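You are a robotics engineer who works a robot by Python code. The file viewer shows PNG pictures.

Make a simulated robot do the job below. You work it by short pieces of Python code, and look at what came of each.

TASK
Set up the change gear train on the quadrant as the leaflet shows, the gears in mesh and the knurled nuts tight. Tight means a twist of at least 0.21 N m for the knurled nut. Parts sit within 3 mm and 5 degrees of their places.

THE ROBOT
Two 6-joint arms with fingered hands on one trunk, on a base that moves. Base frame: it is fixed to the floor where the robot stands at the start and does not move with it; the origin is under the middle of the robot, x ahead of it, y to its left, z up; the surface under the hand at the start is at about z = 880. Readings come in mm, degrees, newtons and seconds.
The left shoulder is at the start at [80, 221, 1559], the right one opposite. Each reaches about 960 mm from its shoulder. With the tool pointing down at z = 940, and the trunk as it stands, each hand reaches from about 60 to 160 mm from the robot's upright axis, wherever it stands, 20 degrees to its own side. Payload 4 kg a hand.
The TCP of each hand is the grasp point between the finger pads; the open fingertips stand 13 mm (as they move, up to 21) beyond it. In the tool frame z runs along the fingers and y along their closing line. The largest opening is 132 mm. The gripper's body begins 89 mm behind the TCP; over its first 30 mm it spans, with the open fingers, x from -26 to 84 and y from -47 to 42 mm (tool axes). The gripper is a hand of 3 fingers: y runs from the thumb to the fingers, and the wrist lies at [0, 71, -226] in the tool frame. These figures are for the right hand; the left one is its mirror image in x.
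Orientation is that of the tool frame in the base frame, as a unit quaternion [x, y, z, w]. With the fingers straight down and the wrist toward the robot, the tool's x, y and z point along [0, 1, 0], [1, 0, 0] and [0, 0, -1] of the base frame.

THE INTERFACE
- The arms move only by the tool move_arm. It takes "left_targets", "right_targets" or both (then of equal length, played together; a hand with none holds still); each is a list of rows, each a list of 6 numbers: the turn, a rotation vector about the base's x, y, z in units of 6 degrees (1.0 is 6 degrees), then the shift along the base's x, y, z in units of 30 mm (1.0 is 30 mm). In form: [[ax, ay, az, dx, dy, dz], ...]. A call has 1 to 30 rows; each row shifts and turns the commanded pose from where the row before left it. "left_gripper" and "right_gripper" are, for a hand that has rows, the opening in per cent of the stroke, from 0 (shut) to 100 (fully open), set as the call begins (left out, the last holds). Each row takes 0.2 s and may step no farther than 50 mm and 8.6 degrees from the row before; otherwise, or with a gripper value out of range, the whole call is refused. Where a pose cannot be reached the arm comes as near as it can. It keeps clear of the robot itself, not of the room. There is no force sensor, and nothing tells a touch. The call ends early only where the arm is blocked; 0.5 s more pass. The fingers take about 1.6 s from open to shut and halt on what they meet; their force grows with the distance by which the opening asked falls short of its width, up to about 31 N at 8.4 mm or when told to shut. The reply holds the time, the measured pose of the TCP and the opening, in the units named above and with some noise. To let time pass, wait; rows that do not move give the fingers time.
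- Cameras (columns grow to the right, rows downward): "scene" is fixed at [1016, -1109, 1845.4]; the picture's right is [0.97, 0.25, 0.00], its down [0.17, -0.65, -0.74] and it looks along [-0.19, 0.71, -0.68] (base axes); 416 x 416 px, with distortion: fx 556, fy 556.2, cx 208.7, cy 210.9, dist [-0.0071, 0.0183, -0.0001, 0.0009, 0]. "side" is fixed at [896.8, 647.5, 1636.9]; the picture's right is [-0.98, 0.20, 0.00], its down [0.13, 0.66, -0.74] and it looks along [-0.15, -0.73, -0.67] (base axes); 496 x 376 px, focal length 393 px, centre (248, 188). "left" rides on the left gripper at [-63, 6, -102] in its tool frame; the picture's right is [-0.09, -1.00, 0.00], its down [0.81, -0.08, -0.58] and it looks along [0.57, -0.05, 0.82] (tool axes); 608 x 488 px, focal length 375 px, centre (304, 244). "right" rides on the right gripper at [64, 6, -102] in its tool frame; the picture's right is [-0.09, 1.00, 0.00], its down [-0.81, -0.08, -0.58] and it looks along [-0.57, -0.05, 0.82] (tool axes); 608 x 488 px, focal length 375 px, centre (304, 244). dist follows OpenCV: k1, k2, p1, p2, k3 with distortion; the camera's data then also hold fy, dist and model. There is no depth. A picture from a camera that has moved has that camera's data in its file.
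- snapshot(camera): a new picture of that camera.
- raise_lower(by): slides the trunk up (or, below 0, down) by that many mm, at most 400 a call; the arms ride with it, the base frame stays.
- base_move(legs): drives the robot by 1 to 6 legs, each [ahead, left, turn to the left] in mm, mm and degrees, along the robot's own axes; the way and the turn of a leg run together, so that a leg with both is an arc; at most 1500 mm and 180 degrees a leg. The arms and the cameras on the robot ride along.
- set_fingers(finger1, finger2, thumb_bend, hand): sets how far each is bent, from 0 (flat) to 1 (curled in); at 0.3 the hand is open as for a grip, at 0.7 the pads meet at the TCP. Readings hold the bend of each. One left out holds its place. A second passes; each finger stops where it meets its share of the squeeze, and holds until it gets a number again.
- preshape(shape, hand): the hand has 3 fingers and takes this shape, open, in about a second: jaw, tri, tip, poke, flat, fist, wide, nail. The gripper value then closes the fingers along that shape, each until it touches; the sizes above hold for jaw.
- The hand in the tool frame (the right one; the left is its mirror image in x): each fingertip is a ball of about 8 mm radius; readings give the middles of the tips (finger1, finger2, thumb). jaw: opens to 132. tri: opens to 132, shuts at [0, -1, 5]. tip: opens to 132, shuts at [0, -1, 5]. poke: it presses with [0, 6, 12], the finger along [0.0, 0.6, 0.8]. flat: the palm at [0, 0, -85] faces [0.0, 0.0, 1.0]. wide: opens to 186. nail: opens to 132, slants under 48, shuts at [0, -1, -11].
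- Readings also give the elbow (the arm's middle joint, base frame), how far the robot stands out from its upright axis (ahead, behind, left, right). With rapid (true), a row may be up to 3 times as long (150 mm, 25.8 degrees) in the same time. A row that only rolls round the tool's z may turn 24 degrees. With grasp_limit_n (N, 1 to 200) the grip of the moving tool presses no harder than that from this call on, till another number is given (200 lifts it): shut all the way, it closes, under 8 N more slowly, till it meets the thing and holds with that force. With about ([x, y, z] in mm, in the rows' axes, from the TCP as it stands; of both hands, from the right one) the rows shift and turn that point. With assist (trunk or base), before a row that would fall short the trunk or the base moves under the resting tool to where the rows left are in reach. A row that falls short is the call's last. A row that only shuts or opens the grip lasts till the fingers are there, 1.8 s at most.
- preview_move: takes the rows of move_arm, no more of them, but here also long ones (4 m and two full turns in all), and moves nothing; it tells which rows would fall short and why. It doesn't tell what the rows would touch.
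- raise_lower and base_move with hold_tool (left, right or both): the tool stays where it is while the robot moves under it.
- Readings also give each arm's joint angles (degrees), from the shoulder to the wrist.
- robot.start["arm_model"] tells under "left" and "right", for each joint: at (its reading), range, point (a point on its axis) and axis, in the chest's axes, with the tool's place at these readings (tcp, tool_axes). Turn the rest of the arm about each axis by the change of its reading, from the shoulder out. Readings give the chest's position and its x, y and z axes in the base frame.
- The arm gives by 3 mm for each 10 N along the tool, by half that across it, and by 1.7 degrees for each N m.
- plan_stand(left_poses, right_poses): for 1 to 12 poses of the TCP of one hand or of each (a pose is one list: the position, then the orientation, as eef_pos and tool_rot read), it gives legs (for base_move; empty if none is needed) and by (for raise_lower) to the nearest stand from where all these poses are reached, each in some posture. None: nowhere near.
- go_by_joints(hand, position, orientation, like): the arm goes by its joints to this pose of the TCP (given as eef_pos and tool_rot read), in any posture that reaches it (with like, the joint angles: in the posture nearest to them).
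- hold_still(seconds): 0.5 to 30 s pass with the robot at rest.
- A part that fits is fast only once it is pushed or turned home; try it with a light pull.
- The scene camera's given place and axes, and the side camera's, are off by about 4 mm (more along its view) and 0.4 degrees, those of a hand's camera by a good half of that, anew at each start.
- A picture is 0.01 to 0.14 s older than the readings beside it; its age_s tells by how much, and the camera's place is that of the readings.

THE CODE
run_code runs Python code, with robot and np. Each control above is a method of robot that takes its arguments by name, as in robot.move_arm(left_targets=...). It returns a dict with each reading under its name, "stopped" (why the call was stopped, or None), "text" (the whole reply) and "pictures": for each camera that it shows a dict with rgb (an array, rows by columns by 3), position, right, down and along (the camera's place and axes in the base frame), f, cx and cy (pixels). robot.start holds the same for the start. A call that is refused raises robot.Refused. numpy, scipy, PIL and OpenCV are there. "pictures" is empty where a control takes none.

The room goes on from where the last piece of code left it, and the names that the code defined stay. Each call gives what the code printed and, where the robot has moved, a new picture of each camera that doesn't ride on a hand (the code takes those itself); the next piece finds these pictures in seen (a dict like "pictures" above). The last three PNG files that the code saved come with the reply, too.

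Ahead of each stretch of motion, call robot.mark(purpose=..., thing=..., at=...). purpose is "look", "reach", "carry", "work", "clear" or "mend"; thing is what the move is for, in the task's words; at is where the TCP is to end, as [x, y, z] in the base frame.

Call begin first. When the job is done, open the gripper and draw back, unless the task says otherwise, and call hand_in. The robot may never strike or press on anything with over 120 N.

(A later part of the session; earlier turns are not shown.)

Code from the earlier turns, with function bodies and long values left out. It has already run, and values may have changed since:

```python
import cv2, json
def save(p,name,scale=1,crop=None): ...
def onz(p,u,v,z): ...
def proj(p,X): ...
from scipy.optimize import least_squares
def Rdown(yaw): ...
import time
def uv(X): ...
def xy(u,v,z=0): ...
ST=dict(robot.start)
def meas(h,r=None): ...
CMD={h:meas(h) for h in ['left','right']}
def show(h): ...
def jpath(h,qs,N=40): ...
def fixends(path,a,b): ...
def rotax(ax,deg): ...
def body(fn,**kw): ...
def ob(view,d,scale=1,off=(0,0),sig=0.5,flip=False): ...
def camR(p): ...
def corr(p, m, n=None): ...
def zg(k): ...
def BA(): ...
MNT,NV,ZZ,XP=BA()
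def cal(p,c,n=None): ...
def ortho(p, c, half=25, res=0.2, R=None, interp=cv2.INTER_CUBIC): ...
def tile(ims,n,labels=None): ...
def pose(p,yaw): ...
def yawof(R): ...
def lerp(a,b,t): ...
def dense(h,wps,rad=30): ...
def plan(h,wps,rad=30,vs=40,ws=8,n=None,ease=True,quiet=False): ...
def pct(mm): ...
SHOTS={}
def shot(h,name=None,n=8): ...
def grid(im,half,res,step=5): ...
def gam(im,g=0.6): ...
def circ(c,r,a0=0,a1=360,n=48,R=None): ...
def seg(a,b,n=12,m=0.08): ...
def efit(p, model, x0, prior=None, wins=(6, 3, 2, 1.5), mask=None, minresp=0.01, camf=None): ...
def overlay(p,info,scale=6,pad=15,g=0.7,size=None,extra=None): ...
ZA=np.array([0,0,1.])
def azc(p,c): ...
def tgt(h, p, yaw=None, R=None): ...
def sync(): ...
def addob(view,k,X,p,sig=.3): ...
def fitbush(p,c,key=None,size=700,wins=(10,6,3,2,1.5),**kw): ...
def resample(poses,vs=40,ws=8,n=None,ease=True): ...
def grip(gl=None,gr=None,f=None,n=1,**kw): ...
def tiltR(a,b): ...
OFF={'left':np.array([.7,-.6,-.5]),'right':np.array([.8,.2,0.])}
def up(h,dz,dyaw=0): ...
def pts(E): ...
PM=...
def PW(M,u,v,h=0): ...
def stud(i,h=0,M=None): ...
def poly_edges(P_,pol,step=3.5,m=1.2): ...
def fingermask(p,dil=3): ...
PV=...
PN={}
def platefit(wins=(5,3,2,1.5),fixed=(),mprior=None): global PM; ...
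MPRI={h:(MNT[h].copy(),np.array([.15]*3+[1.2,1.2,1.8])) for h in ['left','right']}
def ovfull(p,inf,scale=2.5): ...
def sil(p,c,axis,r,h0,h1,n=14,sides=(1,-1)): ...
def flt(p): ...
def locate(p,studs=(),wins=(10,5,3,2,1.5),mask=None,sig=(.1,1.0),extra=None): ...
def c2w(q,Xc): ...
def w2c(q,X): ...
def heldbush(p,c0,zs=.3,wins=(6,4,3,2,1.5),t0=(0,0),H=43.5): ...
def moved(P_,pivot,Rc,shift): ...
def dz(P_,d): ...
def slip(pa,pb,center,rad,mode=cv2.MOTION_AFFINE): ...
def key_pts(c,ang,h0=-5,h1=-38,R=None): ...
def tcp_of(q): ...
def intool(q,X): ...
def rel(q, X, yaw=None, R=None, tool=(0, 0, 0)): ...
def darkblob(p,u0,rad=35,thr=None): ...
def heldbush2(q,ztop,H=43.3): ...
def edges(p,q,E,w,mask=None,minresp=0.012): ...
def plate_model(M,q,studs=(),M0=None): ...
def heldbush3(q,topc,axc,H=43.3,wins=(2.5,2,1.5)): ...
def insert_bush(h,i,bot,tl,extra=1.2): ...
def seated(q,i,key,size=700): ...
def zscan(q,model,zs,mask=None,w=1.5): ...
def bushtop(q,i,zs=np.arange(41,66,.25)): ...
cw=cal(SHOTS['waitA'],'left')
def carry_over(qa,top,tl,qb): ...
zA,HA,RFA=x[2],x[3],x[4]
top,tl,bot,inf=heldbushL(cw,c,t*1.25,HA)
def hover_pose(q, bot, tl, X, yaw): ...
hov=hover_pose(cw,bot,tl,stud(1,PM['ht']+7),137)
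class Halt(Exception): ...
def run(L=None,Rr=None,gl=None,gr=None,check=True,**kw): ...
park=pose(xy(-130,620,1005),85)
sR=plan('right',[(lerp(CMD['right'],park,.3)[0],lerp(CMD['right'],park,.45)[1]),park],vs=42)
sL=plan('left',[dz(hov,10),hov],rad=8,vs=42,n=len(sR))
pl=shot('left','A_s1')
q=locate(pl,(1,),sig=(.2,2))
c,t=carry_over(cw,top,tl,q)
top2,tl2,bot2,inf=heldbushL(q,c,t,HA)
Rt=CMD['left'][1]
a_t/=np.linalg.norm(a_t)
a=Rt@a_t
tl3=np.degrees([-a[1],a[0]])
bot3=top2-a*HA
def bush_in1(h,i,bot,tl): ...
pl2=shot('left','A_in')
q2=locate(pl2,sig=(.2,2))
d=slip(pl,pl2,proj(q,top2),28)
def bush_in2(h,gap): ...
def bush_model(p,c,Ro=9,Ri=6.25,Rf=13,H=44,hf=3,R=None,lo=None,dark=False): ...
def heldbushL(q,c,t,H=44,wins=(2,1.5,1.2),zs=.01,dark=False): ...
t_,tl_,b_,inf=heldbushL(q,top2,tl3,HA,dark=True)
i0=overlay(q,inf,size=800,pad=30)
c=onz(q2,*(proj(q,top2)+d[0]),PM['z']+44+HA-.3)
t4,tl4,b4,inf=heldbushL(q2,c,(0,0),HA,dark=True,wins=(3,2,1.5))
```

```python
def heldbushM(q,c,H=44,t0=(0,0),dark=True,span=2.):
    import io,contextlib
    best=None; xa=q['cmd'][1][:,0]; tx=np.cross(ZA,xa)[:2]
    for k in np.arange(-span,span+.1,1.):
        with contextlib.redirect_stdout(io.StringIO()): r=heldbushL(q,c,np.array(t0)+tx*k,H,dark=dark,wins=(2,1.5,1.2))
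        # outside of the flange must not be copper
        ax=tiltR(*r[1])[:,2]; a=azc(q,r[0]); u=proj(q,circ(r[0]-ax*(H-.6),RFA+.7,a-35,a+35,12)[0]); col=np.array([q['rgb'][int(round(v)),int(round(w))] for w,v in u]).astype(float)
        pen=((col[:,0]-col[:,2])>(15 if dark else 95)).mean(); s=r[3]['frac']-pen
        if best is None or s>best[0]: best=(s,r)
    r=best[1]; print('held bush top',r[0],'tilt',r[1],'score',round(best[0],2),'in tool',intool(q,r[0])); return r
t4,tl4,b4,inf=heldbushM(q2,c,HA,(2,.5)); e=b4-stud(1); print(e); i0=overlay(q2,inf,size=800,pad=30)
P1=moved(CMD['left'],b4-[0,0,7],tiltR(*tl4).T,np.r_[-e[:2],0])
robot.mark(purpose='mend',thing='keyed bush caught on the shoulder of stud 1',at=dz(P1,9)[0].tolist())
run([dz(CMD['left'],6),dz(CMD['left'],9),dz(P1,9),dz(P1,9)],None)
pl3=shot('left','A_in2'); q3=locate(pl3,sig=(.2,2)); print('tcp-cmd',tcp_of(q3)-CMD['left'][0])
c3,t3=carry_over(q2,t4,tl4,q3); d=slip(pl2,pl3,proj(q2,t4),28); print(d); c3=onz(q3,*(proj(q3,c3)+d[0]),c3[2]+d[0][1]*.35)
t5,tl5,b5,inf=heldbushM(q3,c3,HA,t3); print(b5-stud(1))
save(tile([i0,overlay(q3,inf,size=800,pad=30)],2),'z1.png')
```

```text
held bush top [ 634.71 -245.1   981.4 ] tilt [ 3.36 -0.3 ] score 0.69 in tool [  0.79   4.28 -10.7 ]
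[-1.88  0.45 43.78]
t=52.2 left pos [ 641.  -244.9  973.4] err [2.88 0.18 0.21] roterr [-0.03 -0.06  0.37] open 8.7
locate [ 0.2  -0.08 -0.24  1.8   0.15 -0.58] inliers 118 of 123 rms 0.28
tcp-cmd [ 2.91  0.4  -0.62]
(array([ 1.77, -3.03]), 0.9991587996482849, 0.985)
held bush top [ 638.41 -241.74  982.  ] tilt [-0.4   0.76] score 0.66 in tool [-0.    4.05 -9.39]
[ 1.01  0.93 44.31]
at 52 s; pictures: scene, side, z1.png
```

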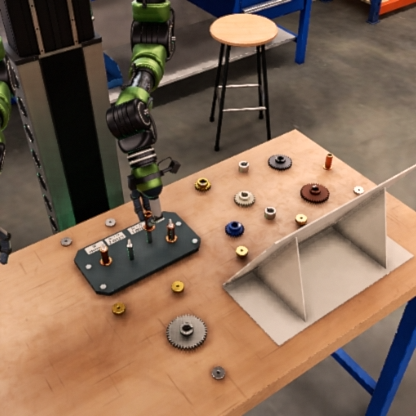

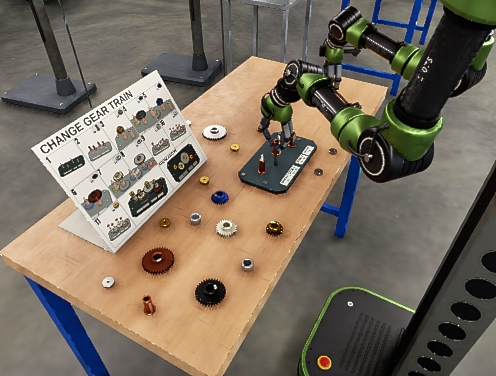

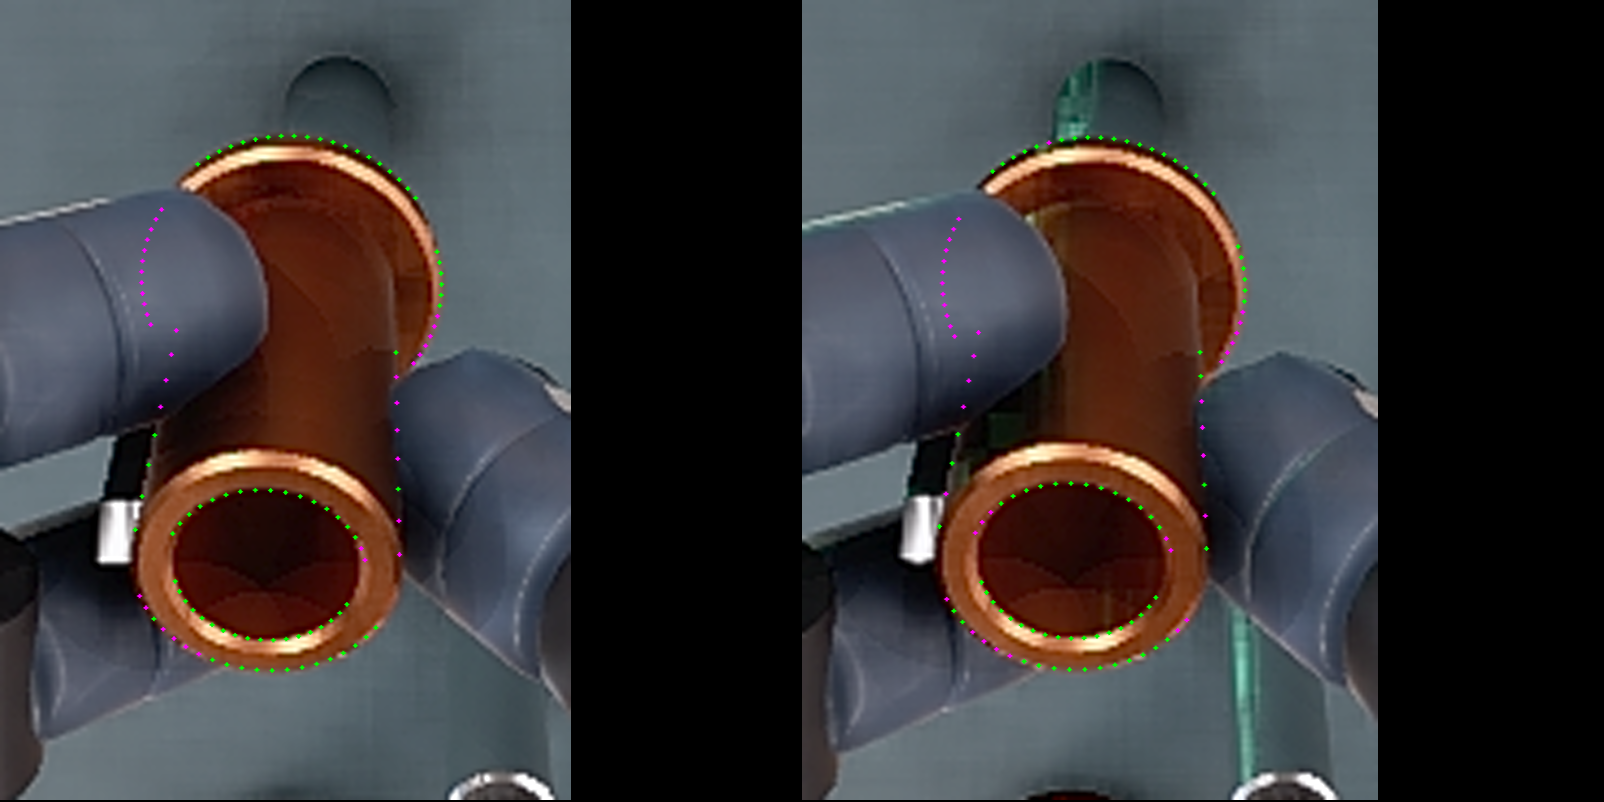

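```python
e=b5-stud(1); P1=moved(CMD['left'],b5,tiltR(*tl5).T,np.r_[-e[:2],0])
robot.mark(purpose='carry',thing='keyed bush onto stud 1',at=dz(P1,-45)[0].tolist())
run([P1,dz(P1,-1),dz(P1,-3),dz(P1,-6)],None)
ez=(meas('left')[0]-CMD['left'][0])[2]
if ez<2.5:
    bush_in2('left',e[2]-6)
pl4=shot('left','A_in3'); q4=locate(pl4,sig=(.2,2)); print('tcp-cmd',tcp_of(q4)-CMD['left'][0]); print(ST['left_fingertips'])
def bushtop(q,i,zs=np.arange(41,90,.25)):
    s=zscan(q,lambda z:bush_model(q,stud(i,z),H=44,Ri=6.2,dark=True),zs,fingermask(q,2)); z=zs[s.argmax()]; print('bush top above plate',z,'score',round(s.max(),1),'median',round(np.median(s),1)); return z
def showbush(q,i,zt,key=None,size=800):
    u=proj(q,pts(bush_model(q,stud(i,zt)))); return overlay(q,dict(u=u,inl=np.ones(len(u),bool)),size=size,pad=40,extra=None if key is None else proj(q,key_pts(stud(i,zt),key)))
zt=bushtop(q4,1); save(showbush(q4,1,zt,137),'z1.png')
```

```text
t=53.4 left pos [ 638.7 -245.8  967.2] err [2.05 0.46 0.03] roterr [-0.22 -0.09  0.26] open 8.6
t=55.0 left pos [ 637.2 -246.5  929. ] err [ 0.55 -0.24  1.14] roterr [-0.22 -0.09  0.26] open 8.3
locate [ 0.16  0.12 -0.19  2.35  1.13 -0.2 ] inliers 115 of 130 rms 0.29
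tcp-cmd [ 3.07  0.07 -0.94]
[[-12.6, 11.9, 3.8], [12.0, 10.1, 4.1], [0.4, -11.6, 4.0]]
bush top above plate 48.5 score 26.2 median 4.5
at 55 s; pictures: scene, side, z1.png
```

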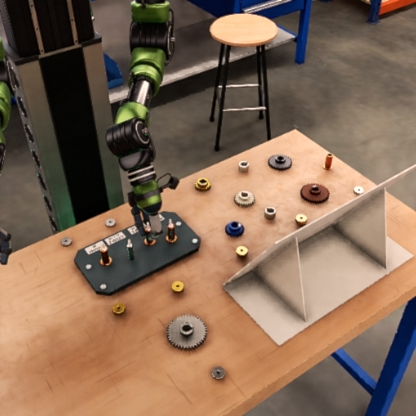

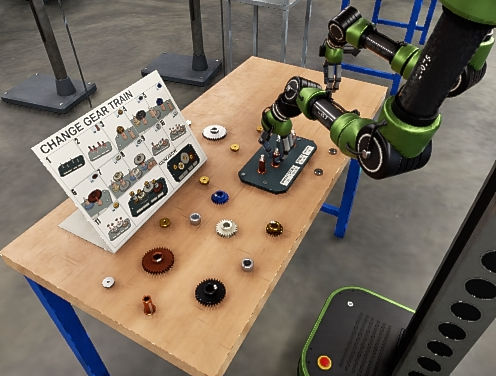

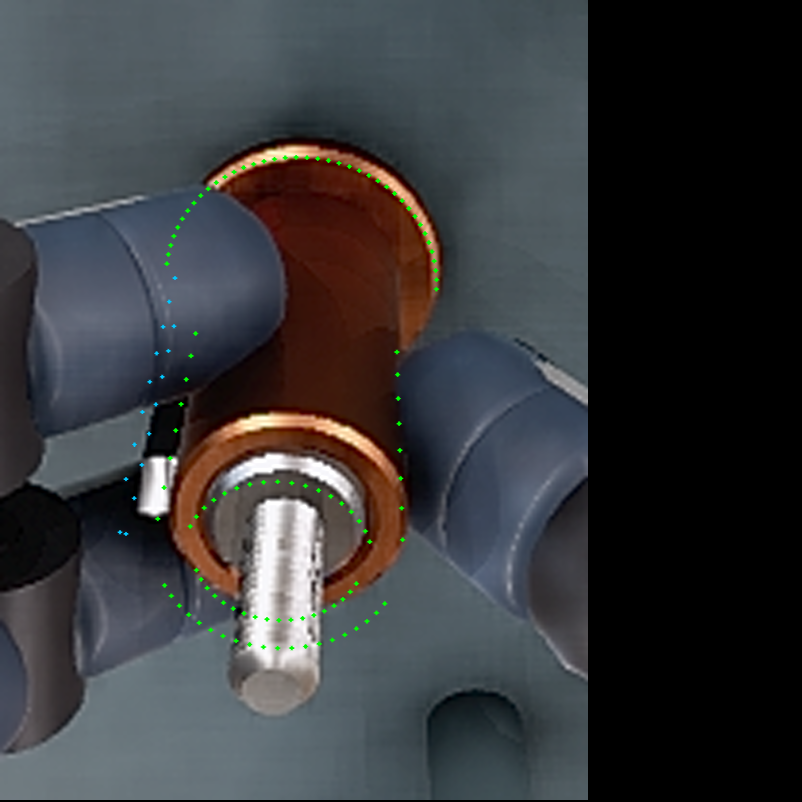

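```python
OFF['left']=np.array([1.8,-.5,-.4])
robot.mark(purpose='clear',thing='keyed bush on stud 1',at=(CMD['left'][0]+[0,0,60]).tolist())
grip(pct(42),None,verbose=False)
shot('left','A_rel')
hov=tgt('left',[1018.5,168.0,952],221)
s=plan('left',[(CMD['left'][0]+[0,0,64],Rdown(139)),(np.r_[xy(640,660)[:2],990],Rdown(203)),hov],rad=[14,70],vs=45)
robot.mark(purpose='reach',thing='keyed bush',at=hov[0].tolist())
run(s,None)
pl=shot('left','hB'); cl=cal(pl,'left')
def standbush(q,c,key=None,wins=(8,5,3,2)):
    x,inf=efit(q,lambda x:bush_model(q,np.r_[x[:2],c[2]])[:3],c[:2],wins=wins)
    x,inf=efit(q,lambda x:bush_model(q,x[:3],Rf=RFA),np.r_[x,c[2]],wins=(1.5,1.2,1),prior=np.array([5,5,1.])); print('standing',x,round(inf['frac'],2),intool(q,x))
    return x,overlay(q,inf,size=700,extra=None if key is None else proj(q,key_pts(x,key)))
cB,i0=standbush(cl,np.array([1018.5,168,924.]),119); save(np.concatenate([i0,cv2.resize(pl['rgb'],(875,702))],1),'z1.png')
```

```text
left tips [[-11.1, 28.9, 5.4], [12.2, 30.2, 5.6], [-0.1, -29.7, 3.5]] [0.57, 0.57, 0.57]
left rows 17 min margin 36.5 max joint step 7.4
t=60.8 left pos [1018.5  169.4  950.3] err [ 1.8  0.9 -2.1] roterr [-0.01  0.26 -0.03] open 41.2
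standing [1016.57  167.79  923.34] 0.97 [-1.46  2.33 26.66]
at 61 s; pictures: scene, side, z1.png
```

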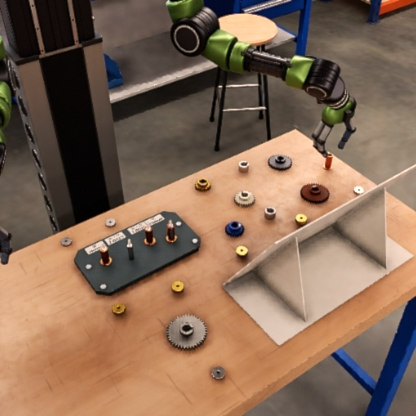

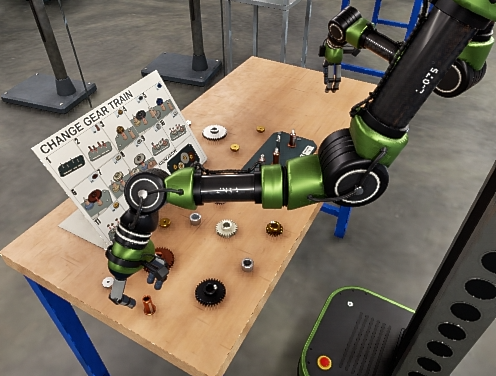

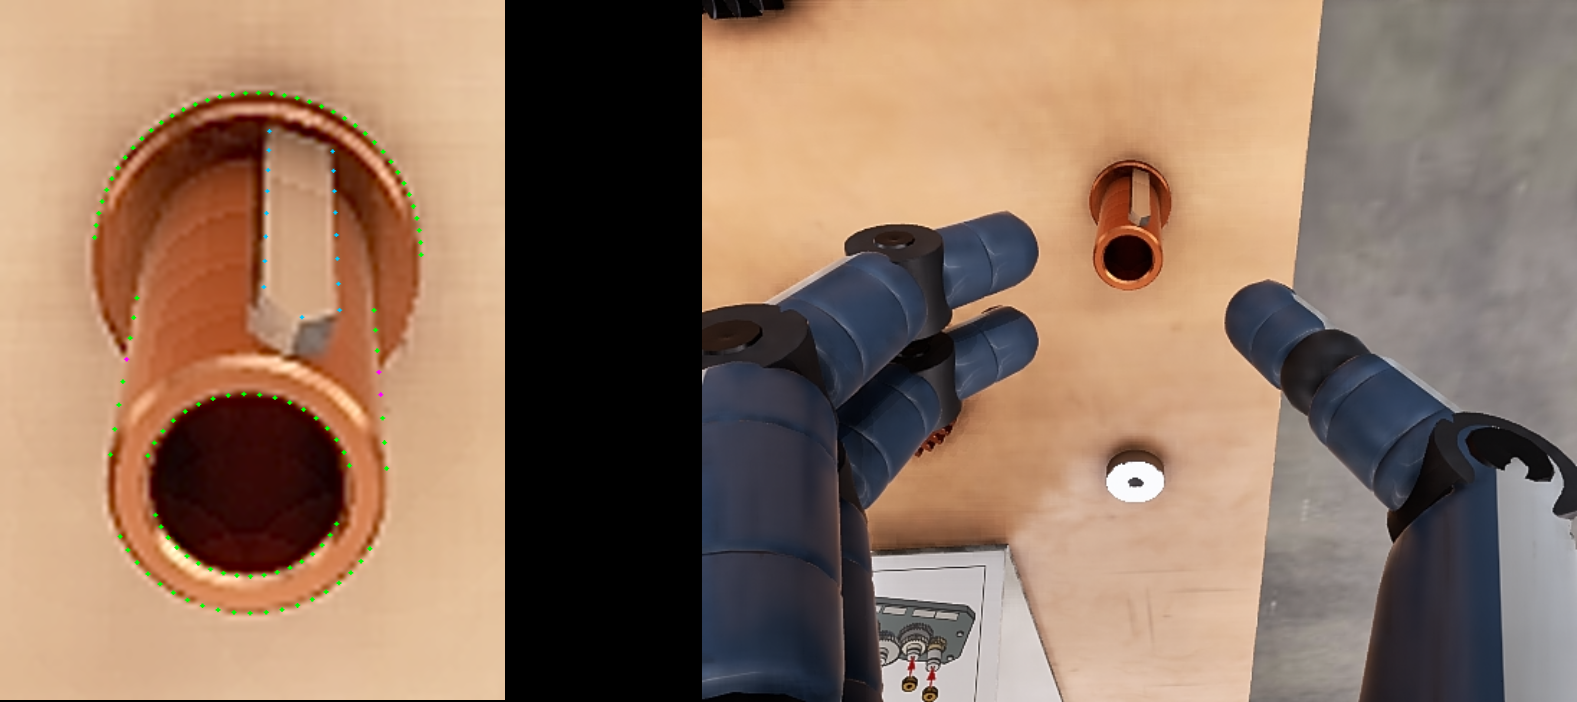

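```python
BIAS={'left':np.zeros(2),'right':np.zeros(2)}
def pols(E): return np.concatenate([np.full(len(e[0]),e[2]) for e in E])
def platefit(wins=(3,2,1.5),fixed=()):
    global PM
    keys=[k for k in PM if k not in fixed]; vs=list(PV); M0=dict(PM)
    sg={k:3. for k in keys}; sg.update(yaw=1.,zo=.5,rs=.1,rt=.1,z=1.5)
    x=np.r_[[PM[k] for k in keys],MNT['left'],MNT['right'],BIAS['left'],BIAS['right'],np.concatenate([PN.get(v,np.zeros(6)) for v in vs])]; nk=len(keys); n0=nk+16
    def un(x):
        M=dict(M0); M.update(zip(keys,x[:nk])); mt={'left':x[nk:nk+6],'right':x[nk+6:nk+12]}; bi={'left':x[nk+12:nk+14],'right':x[nk+14:nk+16]}; return M,mt,bi
    def cam(x,i):
        M,mt,bi=un(x); v=vs[i]; q=corr(PV[v][0],mt[PV[v][1]],x[n0+6*i:n0+6+6*i]); q['pos0']=PV[v][0]['position']; return q
    masks={v:fingermask(PV[v][0]) for v in vs}; x00=x.copy()
    for w in wins:
        M,mt,bi=un(x); T={}; PO={}
        for i,v in enumerate(vs):
            q=cam(x,i); E=plate_model(M,q,PV[v][2],M0); T[v]=edges(PV[v][0],q,E,w,masks[v]); PO[v]=pols(E)
        cs=max(1,w/2)
        def rv(x,i,raw=False):
            M,mt,bi=un(x); v=vs[i]; q=cam(x,i); b=bi[PV[v][1]]
            r=((proj(q,pts(plate_model(M,q,PV[v][2],M0)))-T[v][0])*T[v][1]).sum(1)+b[0]*(PO[v]==-2)+b[1]*(PO[v]==3)
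            if raw: return r
            rr=r*T[v][2]/.5; return np.sign(rr)*cs*np.sqrt(np.log1p((rr/cs)**2))
        def pri(x):
            M,mt,bi=un(x); d=[np.linalg.norm(stud(i,0,M)-stud(i+1,0,M)) for i in range(3)]
            return np.concatenate([(x[:nk]-x00[:nk])/[sg[k] for k in keys]]+[(mt[h]-MPRI[h][0])/MPRI[h][1] for h in mt]+[x[nk+12:n0]/.3,x[n0:]/np.tile([.06]*3+[.6]*3,len(vs)),[(d[0]-52-(d[1]-66))/.1,(d[2]-58-(d[1]-66))/.1,(d[1]-66.2)/.3],[(M[f's{i}u']-M[f'lu{i}'])/.1 for i in range(4)]])
        for it in range(3):
            R_=[rv(x,i) for i in range(len(vs))]+[pri(x)]; o=np.cumsum([0]+[len(a) for a in R_]); J=np.zeros((o[-1],len(x)))
            for j in range(len(x)):
                y=x.copy(); y[j]+=1e-4
                for i in (range(len(vs)) if j<n0 else [(j-n0)//6]): J[o[i]:o[i+1],j]=(rv(y,i)-R_[i])/1e-4
                J[o[-2]:,j]=(pri(y)-R_[-1])/1e-4
            x=x-np.linalg.lstsq(J,np.concatenate(R_),rcond=None)[0]*.9
    PM,mt,bi=un(x); MNT.update(mt); BIAS.update(bi)
    for i,v in enumerate(vs):
        PN[v]=x[n0+6*i:n0+6+6*i]; r=rv(x,i,True); ok=T[v][2]>0; print(v,PN[v],(np.abs(r[ok])<.7).sum(),ok.sum(),round(float(np.sqrt((r[ok&(np.abs(r)<.7)]**2).mean())),2))
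    print({k:round(float(v),2) for k,v in PM.items()}); print(mt,bi); print([np.linalg.norm(stud(i)-stud(i+1)) for i in range(3)])
for k in ('hD','gD'): PV.pop(k)
for nm,st in [('A_s1',(2,)),('A_in2',(2,)),('A_rel',(2,)),('C_s0',(1,)),('D_rel',(2,)),('C_rel',(1,))]:
    import io,contextlib
    with contextlib.redirect_stdout(io.StringIO()): qq=locate(SHOTS[nm],sig=(.2,2))
    PV[nm]=(SHOTS[nm],SHOTS[nm]['hand'],st); PN[nm]=qq['n']
t0=time.time(); platefit(); print(time.time()-t0)
```

```text
R0 [ 0.03 -0.   -0.04  0.45 -0.48 -0.27] 397 411 0.19
R1 [ 0.02 -0.05  0.03 -0.54  0.54  0.06] 398 415 0.18
RB [ 0.01  0.03  0.01 -0.33  0.49 -0.24] 284 294 0.14
hD2 [-0.01 -0.01  0.02 -0.12 -0.1   0.41] 64 64 0.18
D_s3 [-0.01 -0.01 -0.06  0.71 -0.44  0.67] 274 281 0.15
A_s1 [-0.    0.02  0.01 -0.18  0.36 -0.54] 162 168 0.22
A_in2 [-0.02  0.   -0.02  0.45 -0.47  0.2 ] 158 163 0.22
A_rel [ 0.04 -0.03 -0.01  0.06  0.46  0.18] 226 231 0.23
C_s0 [ 0.03 -0.    0.02 -0.07  0.22 -0.53] 143 158 0.25
D_rel [-0.03  0.02 -0.01 -0.03 -0.1  -0.38] 214 222 0.16
C_rel [ 0.03 -0.1   0.03 -0.33 -0.44  0.35] 122 144 0.28
{'yaw': 0.06, 'z': 894.6, 'lu0': 270.61, 'lu1': 223.2, 'lu2': 161.01, 'lu3': 108.28, 'lw': 45.9, 'lv0': 575.45, 'lv1': 597.39, 'u0': 49.96, 'u1': 329.43, 'v0': 569.55, 'v1': 725.96, 'ch': 21.94, 'zo': -1.12, 's0u': 270.58, 's0v': 666.26, 's1u': 223.27, 's1v': 644.1, 's2u': 161.05, 's2v': 666.78, 's3u': 108.29, 's3v': 642.15, 'hs': 44.57, 'ht': 62.34, 'rs': 5.9, 'rt': 2.92}
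{'left': array([ 0.05, -0.06,  0.07,  1.31, -1.35,  2.32]), 'right': array([-0.2 , -0.31, -0.22,  1.79, -0.33, -4.53])} {'left': array([0.16, 0.19]), 'right': array([0.47, 0.09])}
[np.float64(52.24472907374356), np.float64(66.22158424564995), np.float64(58.23488647825285)]
6.277149677276611
at 61 s; pictures: none, as the robot has not moved
```

```python
def locate(p,studs=(),wins=(10,5,3,2,1.5),mask=None,sig=(.08,1.0),extra=None,quiet=False):
    h=p['hand']; base=cal(p,h); flt(base); m=fingermask(p) if mask is None else mask; x=np.zeros(6); b=BIAS[h]
    def cam(x): q=corr(base,np.zeros(6),x); q['pos0']=p['position']; return q
    mod=lambda q: plate_model(PM,q,studs)+(extra(q) if extra else [])
    for w in wins:
        q=cam(x); E=mod(q); T=edges(base,q,E,w,m); Pp=pts(E); po=pols(E)
        def f(x,full=False):
            r=((proj(cam(x),Pp)-T[0])*T[1]).sum(1)+b[0]*(po==-2)+b[1]*(po==3)
            if full: return r
            rr=r*T[2]/.5; cs=max(1,w/2); return np.r_[np.sign(rr)*cs*np.sqrt(np.log1p((rr/cs)**2)),x/([sig[0]]*3+[sig[1]]*3)]
        s=least_squares(f,x); x=s.x
    r=f(x,True); inf=dict(u=proj(cam(x),Pp),inl=(T[2]>0)&(np.abs(r)<.7)); q=cam(x); q['n']=x; q['inf']=inf
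    if not quiet: print('locate',x,'inliers',inf['inl'].sum(),'of',(T[2]>0).sum(),'rms',round(float(np.sqrt((r[inf['inl']]**2).mean())),2),'sd',np.sqrt(np.diag(np.linalg.inv(s.jac.T@s.jac)))[3:],'tcp-cmd',tcp_of(q)-q['cmd'][0])
    return q
cl=cal(SHOTS['hB'],'left'); cB,i0=standbush(cl,np.array([1017,168,924.]),119)
g=rel(cl,cB+[0,0,-11],221,tool=(0,2.0,0))
robot.mark(purpose='reach',thing='keyed bush',at=g[0].tolist())
run(plan('left',[g],vs=14),None)
pg=shot('left','gB'); cg=cal(pg,'left'); cB2,i1=standbush(cg,cB,119)
if np.abs(intool(cg,cB2)[:2]-[0,2]).max()>2.5: raise Halt('off centre')
grip(0,None,f=14)
pc=shot('left','cB'); cc=cal(pc,'left'); u=darkblob(cc,proj(cc,cB2)); zB=c2w(cc,w2c(cg,cB2))[2]
top,tl,bot,inf=heldbushM(cc,onz(cc,*u,zB),44,np.cross(ZA,CMD['left'][1][:,1])[:2]*2,dark=False); i2=overlay(cc,inf,size=700)
save(tile([i1,i2],2),'z1.png')
```

```text
standing [1014.97  169.65  923.29] 0.97 [-3.92  2.32 26.71]
left rows 4 min margin 50.6 max joint step 2.7
t=62.1 left pos [1015.5  171.2  912.6] err [ 1.61 -0.05 -2.09] roterr [-0.01  0.26 -0.03] open 41.2
standing [1014.82  170.05  924.17] 0.95 [ 0.17  2.49 -9.67]
t=64.0 left pos [1015.6  171.3  912.1] err [ 1.71  0.05 -2.59] roterr [-0.01  0.26 -0.03] open 8.9
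left tips [[-11.6, 8.4, 4.2], [12.1, 14.5, 5.0], [0.2, -11.8, 3.6]] [0.7, 0.66, 0.67]
held bush top [1013.8   167.04  923.81] tilt [ 4.2  -1.91] score 0.7 in tool [ 1.85  5.3  -9.71]
at 64 s; pictures: scene, side, z1.png
```

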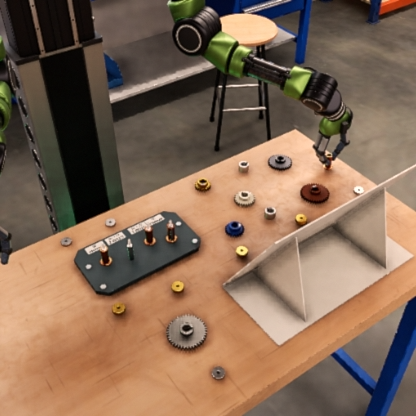

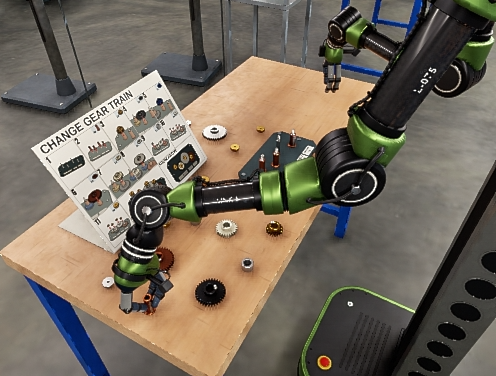

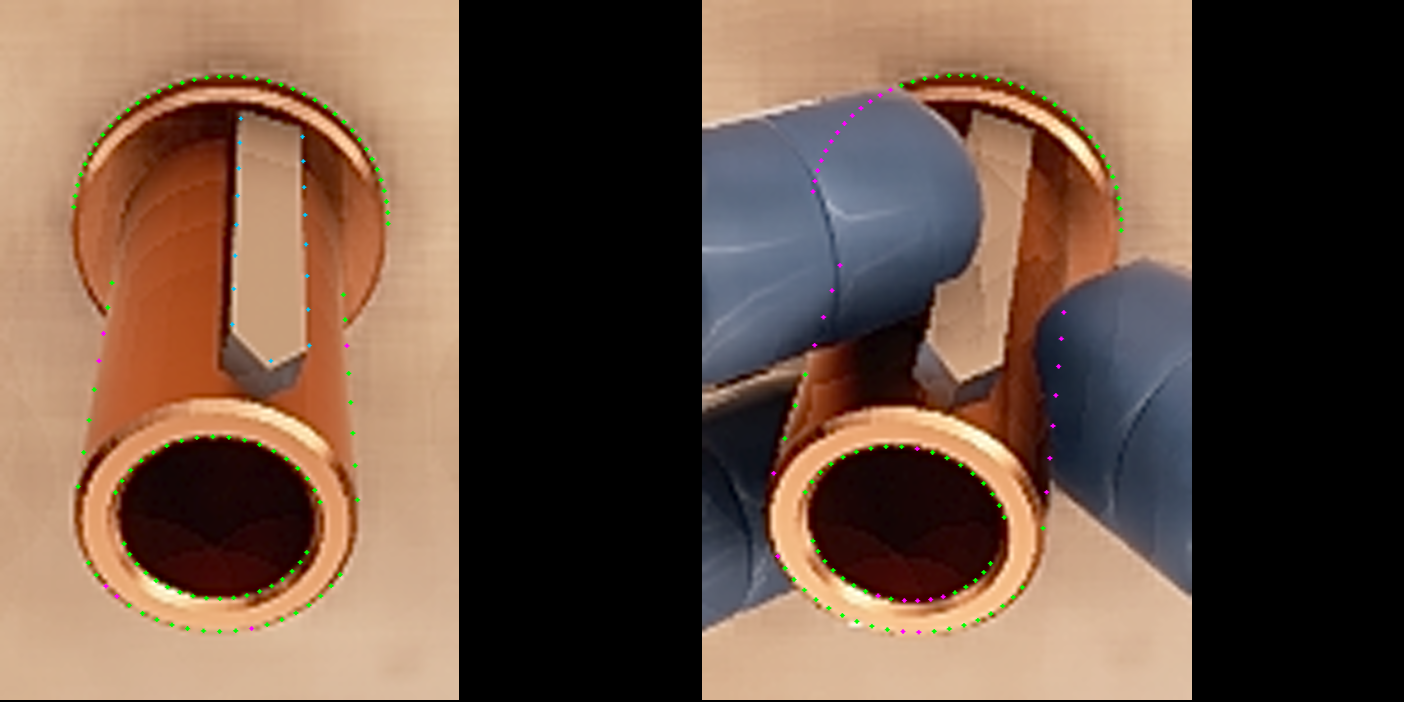

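```python
OFF['left']=np.array([2.,-.1,-.4])
hov=hover_pose(cc,bot,tl,stud(2,PM['ht']+7),137)
s=plan('left',[up('left',85,-8),dz(hov,9),hov],rad=[45,8],vs=45)
print([(p[2].round()) for p,R in s])
robot.mark(purpose='carry',thing='keyed bush onto stud 2',at=hov[0].tolist())
run(s,None)
pl=shot('left','B_s2'); q=locate(pl)
c,t=carry_over(cc,top,tl,q); d=slip(pc,pl,proj(cc,top),28); print(d); c=onz(q,*(proj(q,c)+d[0]),c[2])
top2,tl2,bot2,inf=heldbushM(q,c,44,t); print('bottom - tip',bot2-stud(2,PM['ht']))
save(overlay(q,inf,size=800,pad=30),'z1.png'); save(ovfull(pl,q['inf'],2),'z2.png')
```

```text
left rows 18 min margin 35.4 max joint step 10.0
[np.float64(937.0), np.float64(981.0), np.float64(1000.0), np.float64(1001.0), np.float64(1001.0), np.float64(1002.0), np.float64(1002.0), np.float64(1003.0), np.float64(1003.0), np.float64(1004.0), np.float64(1005.0), np.float64(1005.0), np.float64(1006.0), np.float64(1006.0), np.float64(1007.0), np.float64(1007.0), np.float64(1003.0), np.float64(998.0)]
t=68.5 left pos [ 618.7 -306.9  997.3] err [ 1.98  0.23 -0.92] roterr [0.23 0.1  0.1 ] open 8.7
locate [-0.08  0.04 -0.07 -0.05  0.12  1.62] inliers 120 of 120 rms 0.22 sd [0.27 0.28 0.16] tcp-cmd [ 2.75 -0.46 -0.87]
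(array([ 1.24, -0.34]), 0.9805542230606079, 0.807)
held bush top [ 614.76 -306.15 1007.69] tilt [0.18 0.03] score 0.59 in tool [ 2.49  5.17 -9.92]
bottom - tip [ 0.4  -0.78  6.75]
at 69 s; pictures: scene, side, z1.png, z2.png
```

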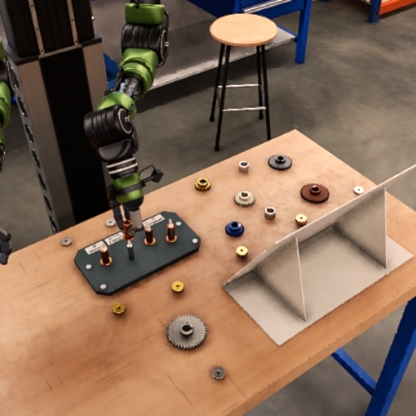

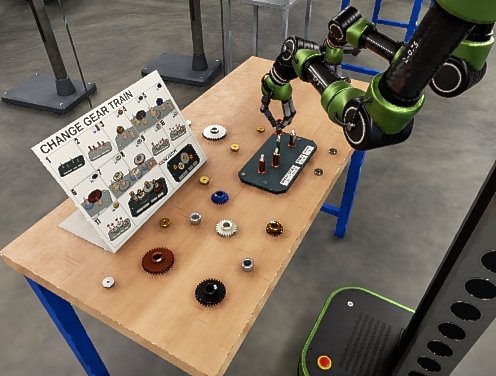

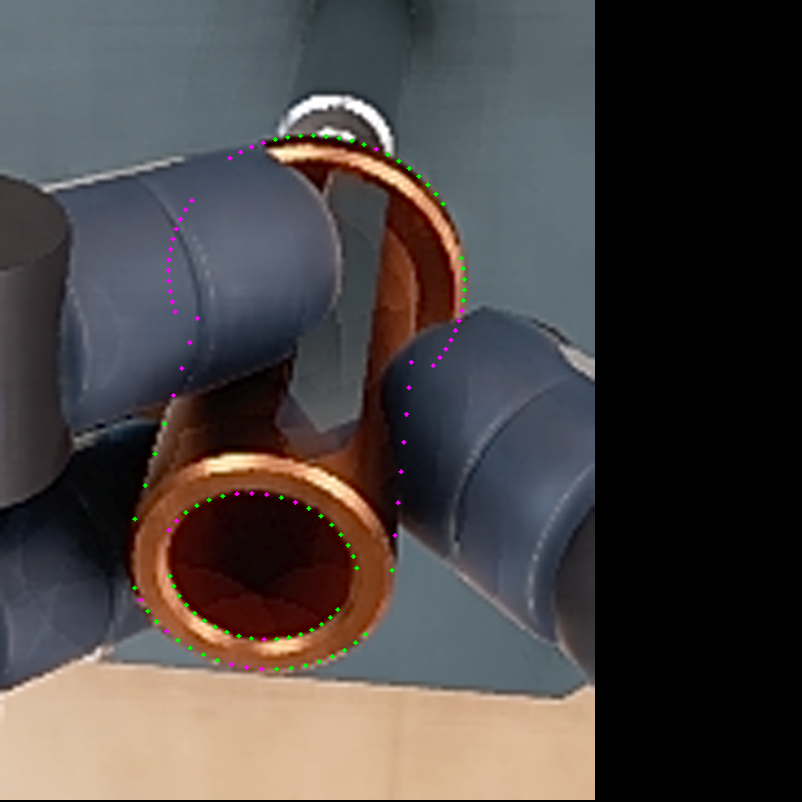

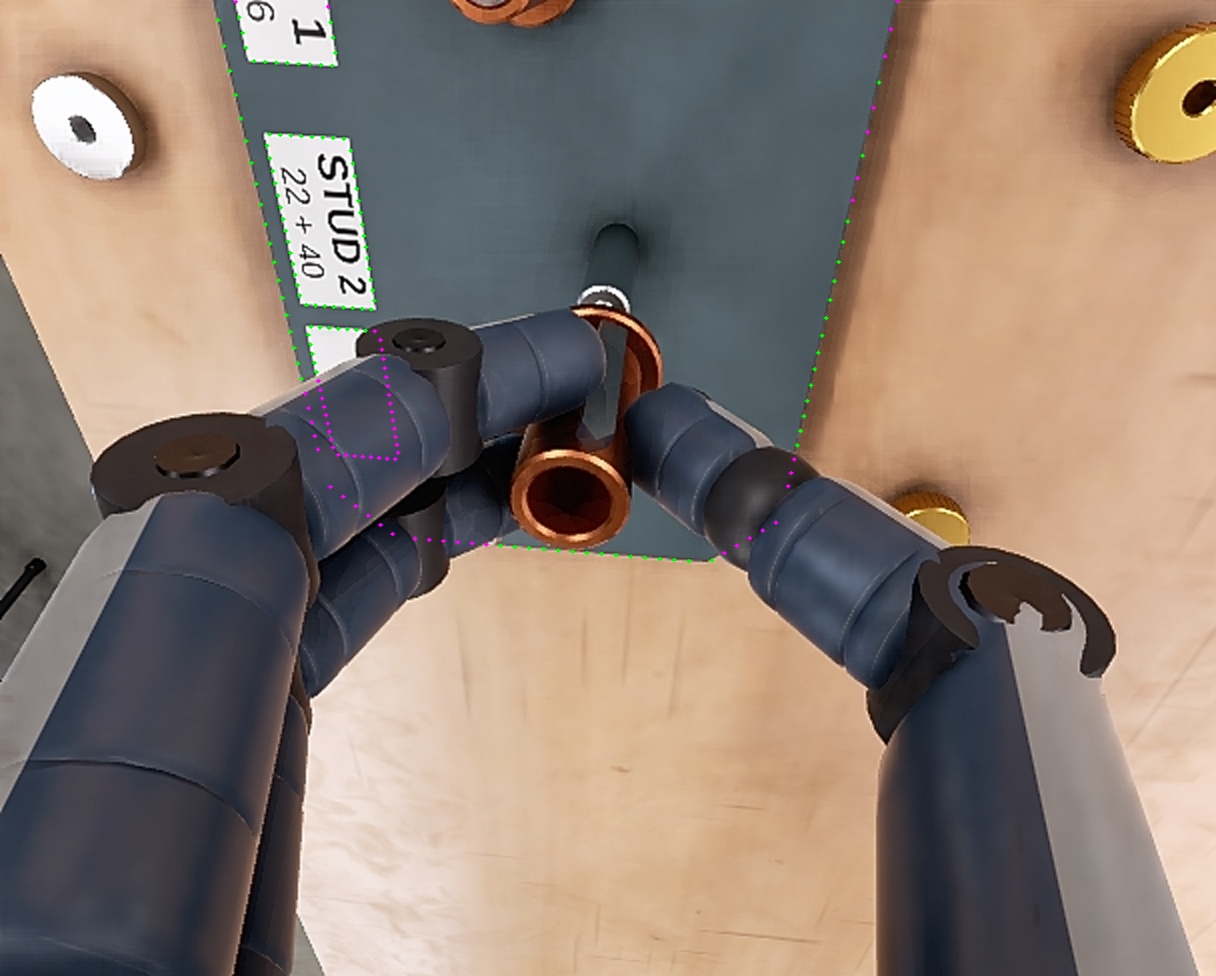

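```python
c=onz(q,*proj(q,top2),top2[2]-1.0); top2,tl2,bot2,inf=heldbushM(q,c,44,tl2)
e=bot2-stud(2); P1=moved(CMD['left'],bot2,tiltR(*tl2).T,np.r_[-e[:2],0]); print(e)
robot.mark(purpose='carry',thing='keyed bush onto stud 2',at=dz(P1,-e[2])[0].tolist())
run([dz(P1,-2)]+[dz(P1,k-e[2]) for k in (59,52,48,46.5)],None)
pl2=shot('left','B_sh'); q2=locate(pl2); c,t=carry_over(q,top2,tl2,q2); print(slip(pl,pl2,proj(q,top2),28))
t5,tl5,b5,inf=heldbushM(q2,c,44,t,span=1); e=b5-stud(2); print(e); i0=overlay(q2,inf,size=800,pad=30)
if np.abs(e[:2]).max()>2: save(i0,'z1.png'); raise Halt('off')
P1=moved(CMD['left'],b5,tiltR(*tl5).T,np.r_[-e[:2],0]); z0=(meas('left')[0]-CMD['left'][0])[2]
run([dz(P1,-.5),dz(P1,-2),dz(P1,-4),dz(P1,-8)],None)
ez=(meas('left')[0]-CMD['left'][0])[2]-z0
if ez<2.2: bush_in2('left',e[2]-8)
pl4=shot('left','B_in'); q4=locate(pl4); print(ST['left_fingertips'])
save(tile([i0,showbush(q4,2,43.5,35)],2),'z1.png')
```

```text
held bush top [ 613.99 -306.93 1006.69] tilt [ 0.92 -0.71] score 0.5 in tool [ 3.55  5.13 -8.88]
[ 0.2  -0.99 68.1 ]
t=69.9 left pos [ 618.3 -306.4  975.3] err [ 1.34 -0.83 -1.3 ] roterr [ 0.06  0.16 -0.06] open 7.2
locate [-0.06  0.02 -0.09  0.1   1.1   0.48] inliers 119 of 120 rms 0.21 sd [0.24 0.25 0.14] tcp-cmd [ 1.22 -0.65 -0.22]
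(array([4.61, 0.38]), 0.989890456199646, 0.877)
held bush top [ 613.95 -306.8   986.05] tilt [2.19 2.27] score 0.6 in tool [ 3.83  3.38 -9.27]
[-2.14  0.11 47.52]
Traceback (most recent call last):
  File "code53", line 8, in <module>
    if np.abs(e[:2]).max()>2: save(i0,'z1.png'); raise Halt('off')
                                                 ^^^^^^^^^^^^^^^^^
Halt: off
at 70 s; pictures: scene, side, z1.png
```

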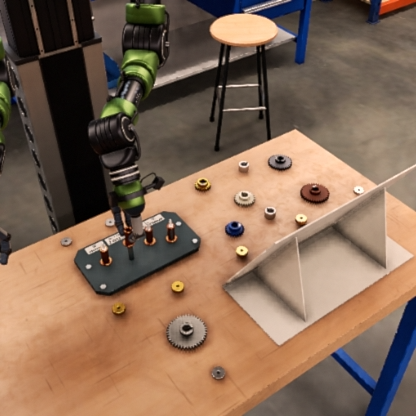

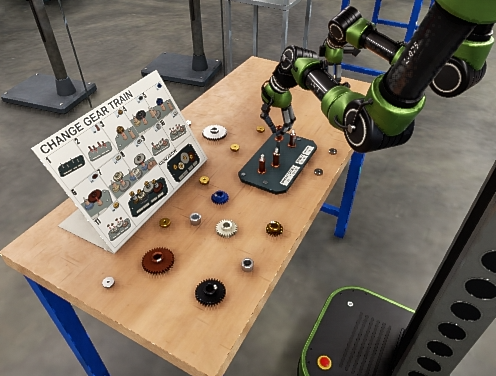

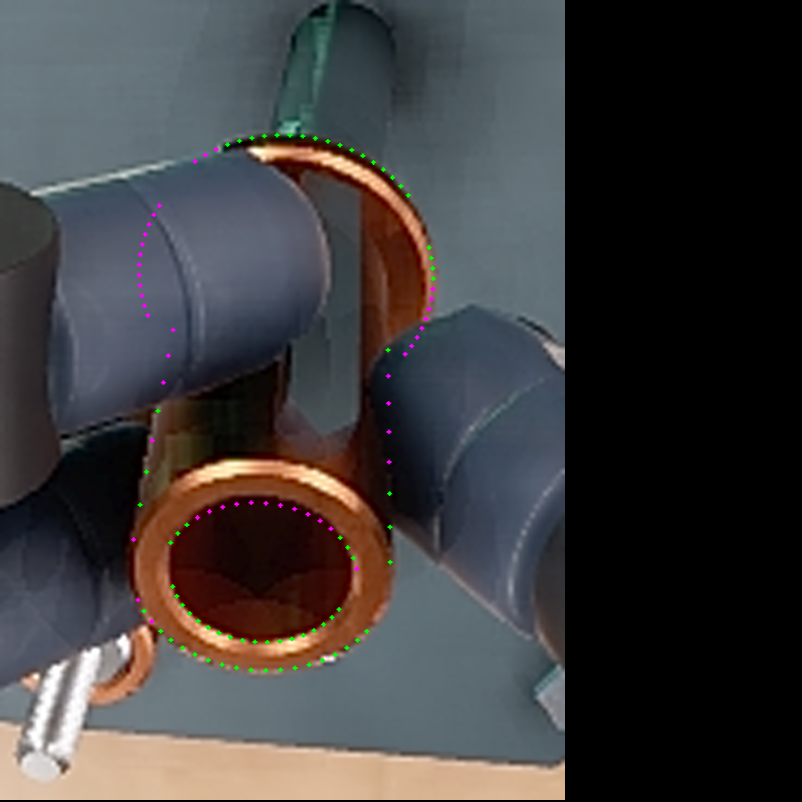

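```python
t5,tl5,b5,inf=heldbushM(q2,onz(q2,*proj(q2,t5),t5[2]+.7),44,tl5,span=1); e=b5-stud(2); print(e)
P1=moved(CMD['left'],b5,tiltR(*tl5).T,np.r_[-e[:2],0]); z0=(meas('left')[0]-CMD['left'][0])[2]
run([dz(P1,-1),dz(P1,-2.5),dz(P1,-4),dz(P1,-6),dz(P1,-9)],None)
ez=(meas('left')[0]-CMD['left'][0])[2]-z0
if ez<2.4: bush_in2('left',e[2]-9)
pl4=shot('left','B_in'); q4=locate(pl4); print(ST['left_fingertips'])
save(showbush(q4,2,43.5,35),'z1.png')
```

```text
held bush top [ 614.49 -306.26  986.76] tilt [1.65 2.73] score 0.66 in tool [  3.1    3.4  -10.02]
[-1.94  0.23 48.22]
t=71.2 left pos [ 618.1 -305.6  967.2] err [ 0.8  -0.77 -0.58] roterr [0.17 0.1  0.06] open 7.5
t=72.7 left pos [ 617.5 -306.8  927.2] err [ 0.2  -1.97 -0.36] roterr [0.17 0.1  0.06] open 8.6
locate [ 0.05  0.01 -0.05  0.94  0.55  0.15] inliers 98 of 101 rms 0.18 sd [0.17 0.15 0.08] tcp-cmd [ 0.84 -1.58  1.  ]
[[-12.3, 6.6, 4.2], [11.7, 13.2, 5.4], [-0.4, -11.8, 2.6]]
at 73 s; pictures: scene, side, z1.png
```

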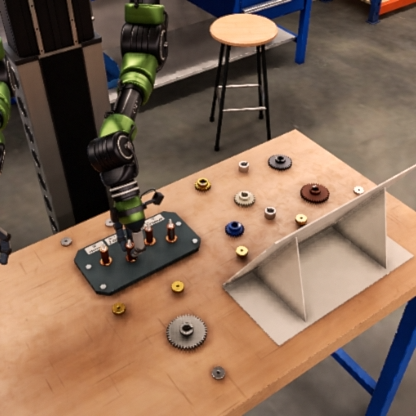

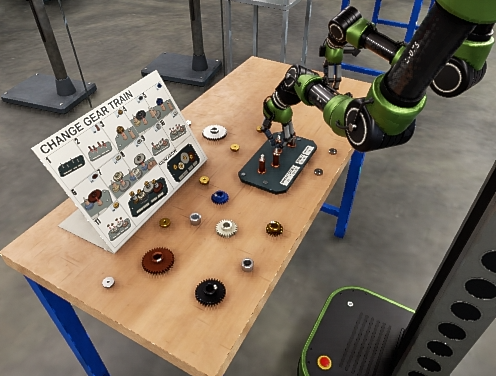

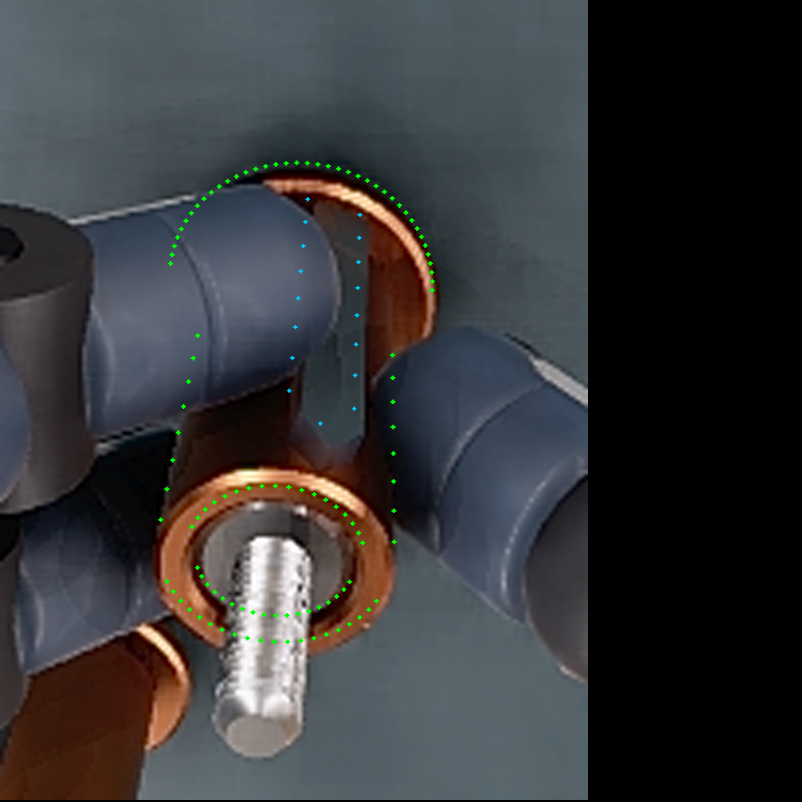

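```python
run([dz(CMD['left'],-2.5)]*1,None,verbose=False)
robot.mark(purpose='clear',thing='keyed bush on stud 2',at=(CMD['left'][0]+[0,0,60]).tolist())
grip(pct(40),None,verbose=False)
pb=shot('left','B_rel')
OFF['left']=np.array([1.5,-.5,-.2])
hov=tgt('left',[700.1,-0.9,935],223)
s1=plan('left',[(CMD['left'][0]+[0,0,66],Rdown(140)),(np.r_[xy(370,575)[:2],988],Rdown(203)),hov],rad=[14,45],vs=42)
print([(uv(p).round().tolist(),p[2].round()) for p,R in s1])
robot.mark(purpose='reach',thing='20-tooth gear',at=hov[0].tolist())
run(s1[:3],None,verbose=False) if False else None
run(s1,None)
pl=shot('left','h20'); cl=cal(pl,'left')
qb=locate(pb)
def tipov(q,scale=2.5):
    im=cv2.resize(gam(q['rgb'],.8),None,fx=scale,fy=scale,interpolation=cv2.INTER_CUBIC); T=tcp_of(q); R=q['cmd'][1]
    for t in q['st'][q['hand']+'_fingertips']:
        c=T+R@np.array(t); d=c-q['position']; d/=np.linalg.norm(d); a=np.cross(d,ZA); a/=np.linalg.norm(a); b=np.cross(d,a)
        for k in np.radians(np.arange(0,360,12)): cv2.circle(im,tuple(((proj(q,c+8*(a*np.cos(k)+b*np.sin(k)))+.5)*scale).round().astype(int)),2,(0,255,0),-1)
    return im
save(tipov(cl),'z2.png'); save(showbush(qb,2,43.5,33),'z1.png')
```

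```text
left tips [[-11.1, 27.2, 5.4], [11.7, 27.6, 4.3], [-0.1, -28.2, 4.2]] [0.58, 0.58, 0.58]
left rows 15 min margin 15.6 max joint step 7.7
[([163.0, 669.0], np.float64(945.0)), ([164.0, 668.0], np.float64(984.0)), ([187.0, 658.0], np.float64(991.0)), ([212.0, 647.0], np.float64(990.0)), ([237.0, 636.0], np.float64(990.0)), ([261.0, 624.0], np.float64(990.0)), ([286.0, 613.0], np.float64(989.0)), ([310.0, 602.0], np.float64(989.0)), ([335.0, 591.0], np.float64(988.0)), ([360.0, 579.0], np.float64(985.0)), ([387.0, 566.0], np.float64(975.0)), ([416.0, 552.0], np.float64(957.0)), ([435.0, 542.0], np.float64(944.0)), ([445.0, 537.0], np.float64(938.0)), ([449.0, 535.0], np.float64(935.0))]
t=78.6 left pos [700.5   0.1 935.1] err [ 1.9  0.5 -0.1] roterr [-0.06  0.15 -0.13] open 40.1
locate [ 0.   -0.03  0.01  1.76  0.43  0.51] inliers 91 of 93 rms 0.16 sd [0.16 0.14 0.08] tcp-cmd [ 0.66 -1.01 -0.45]
at 79 s; pictures: scene, side, z2.png, z1.png
```

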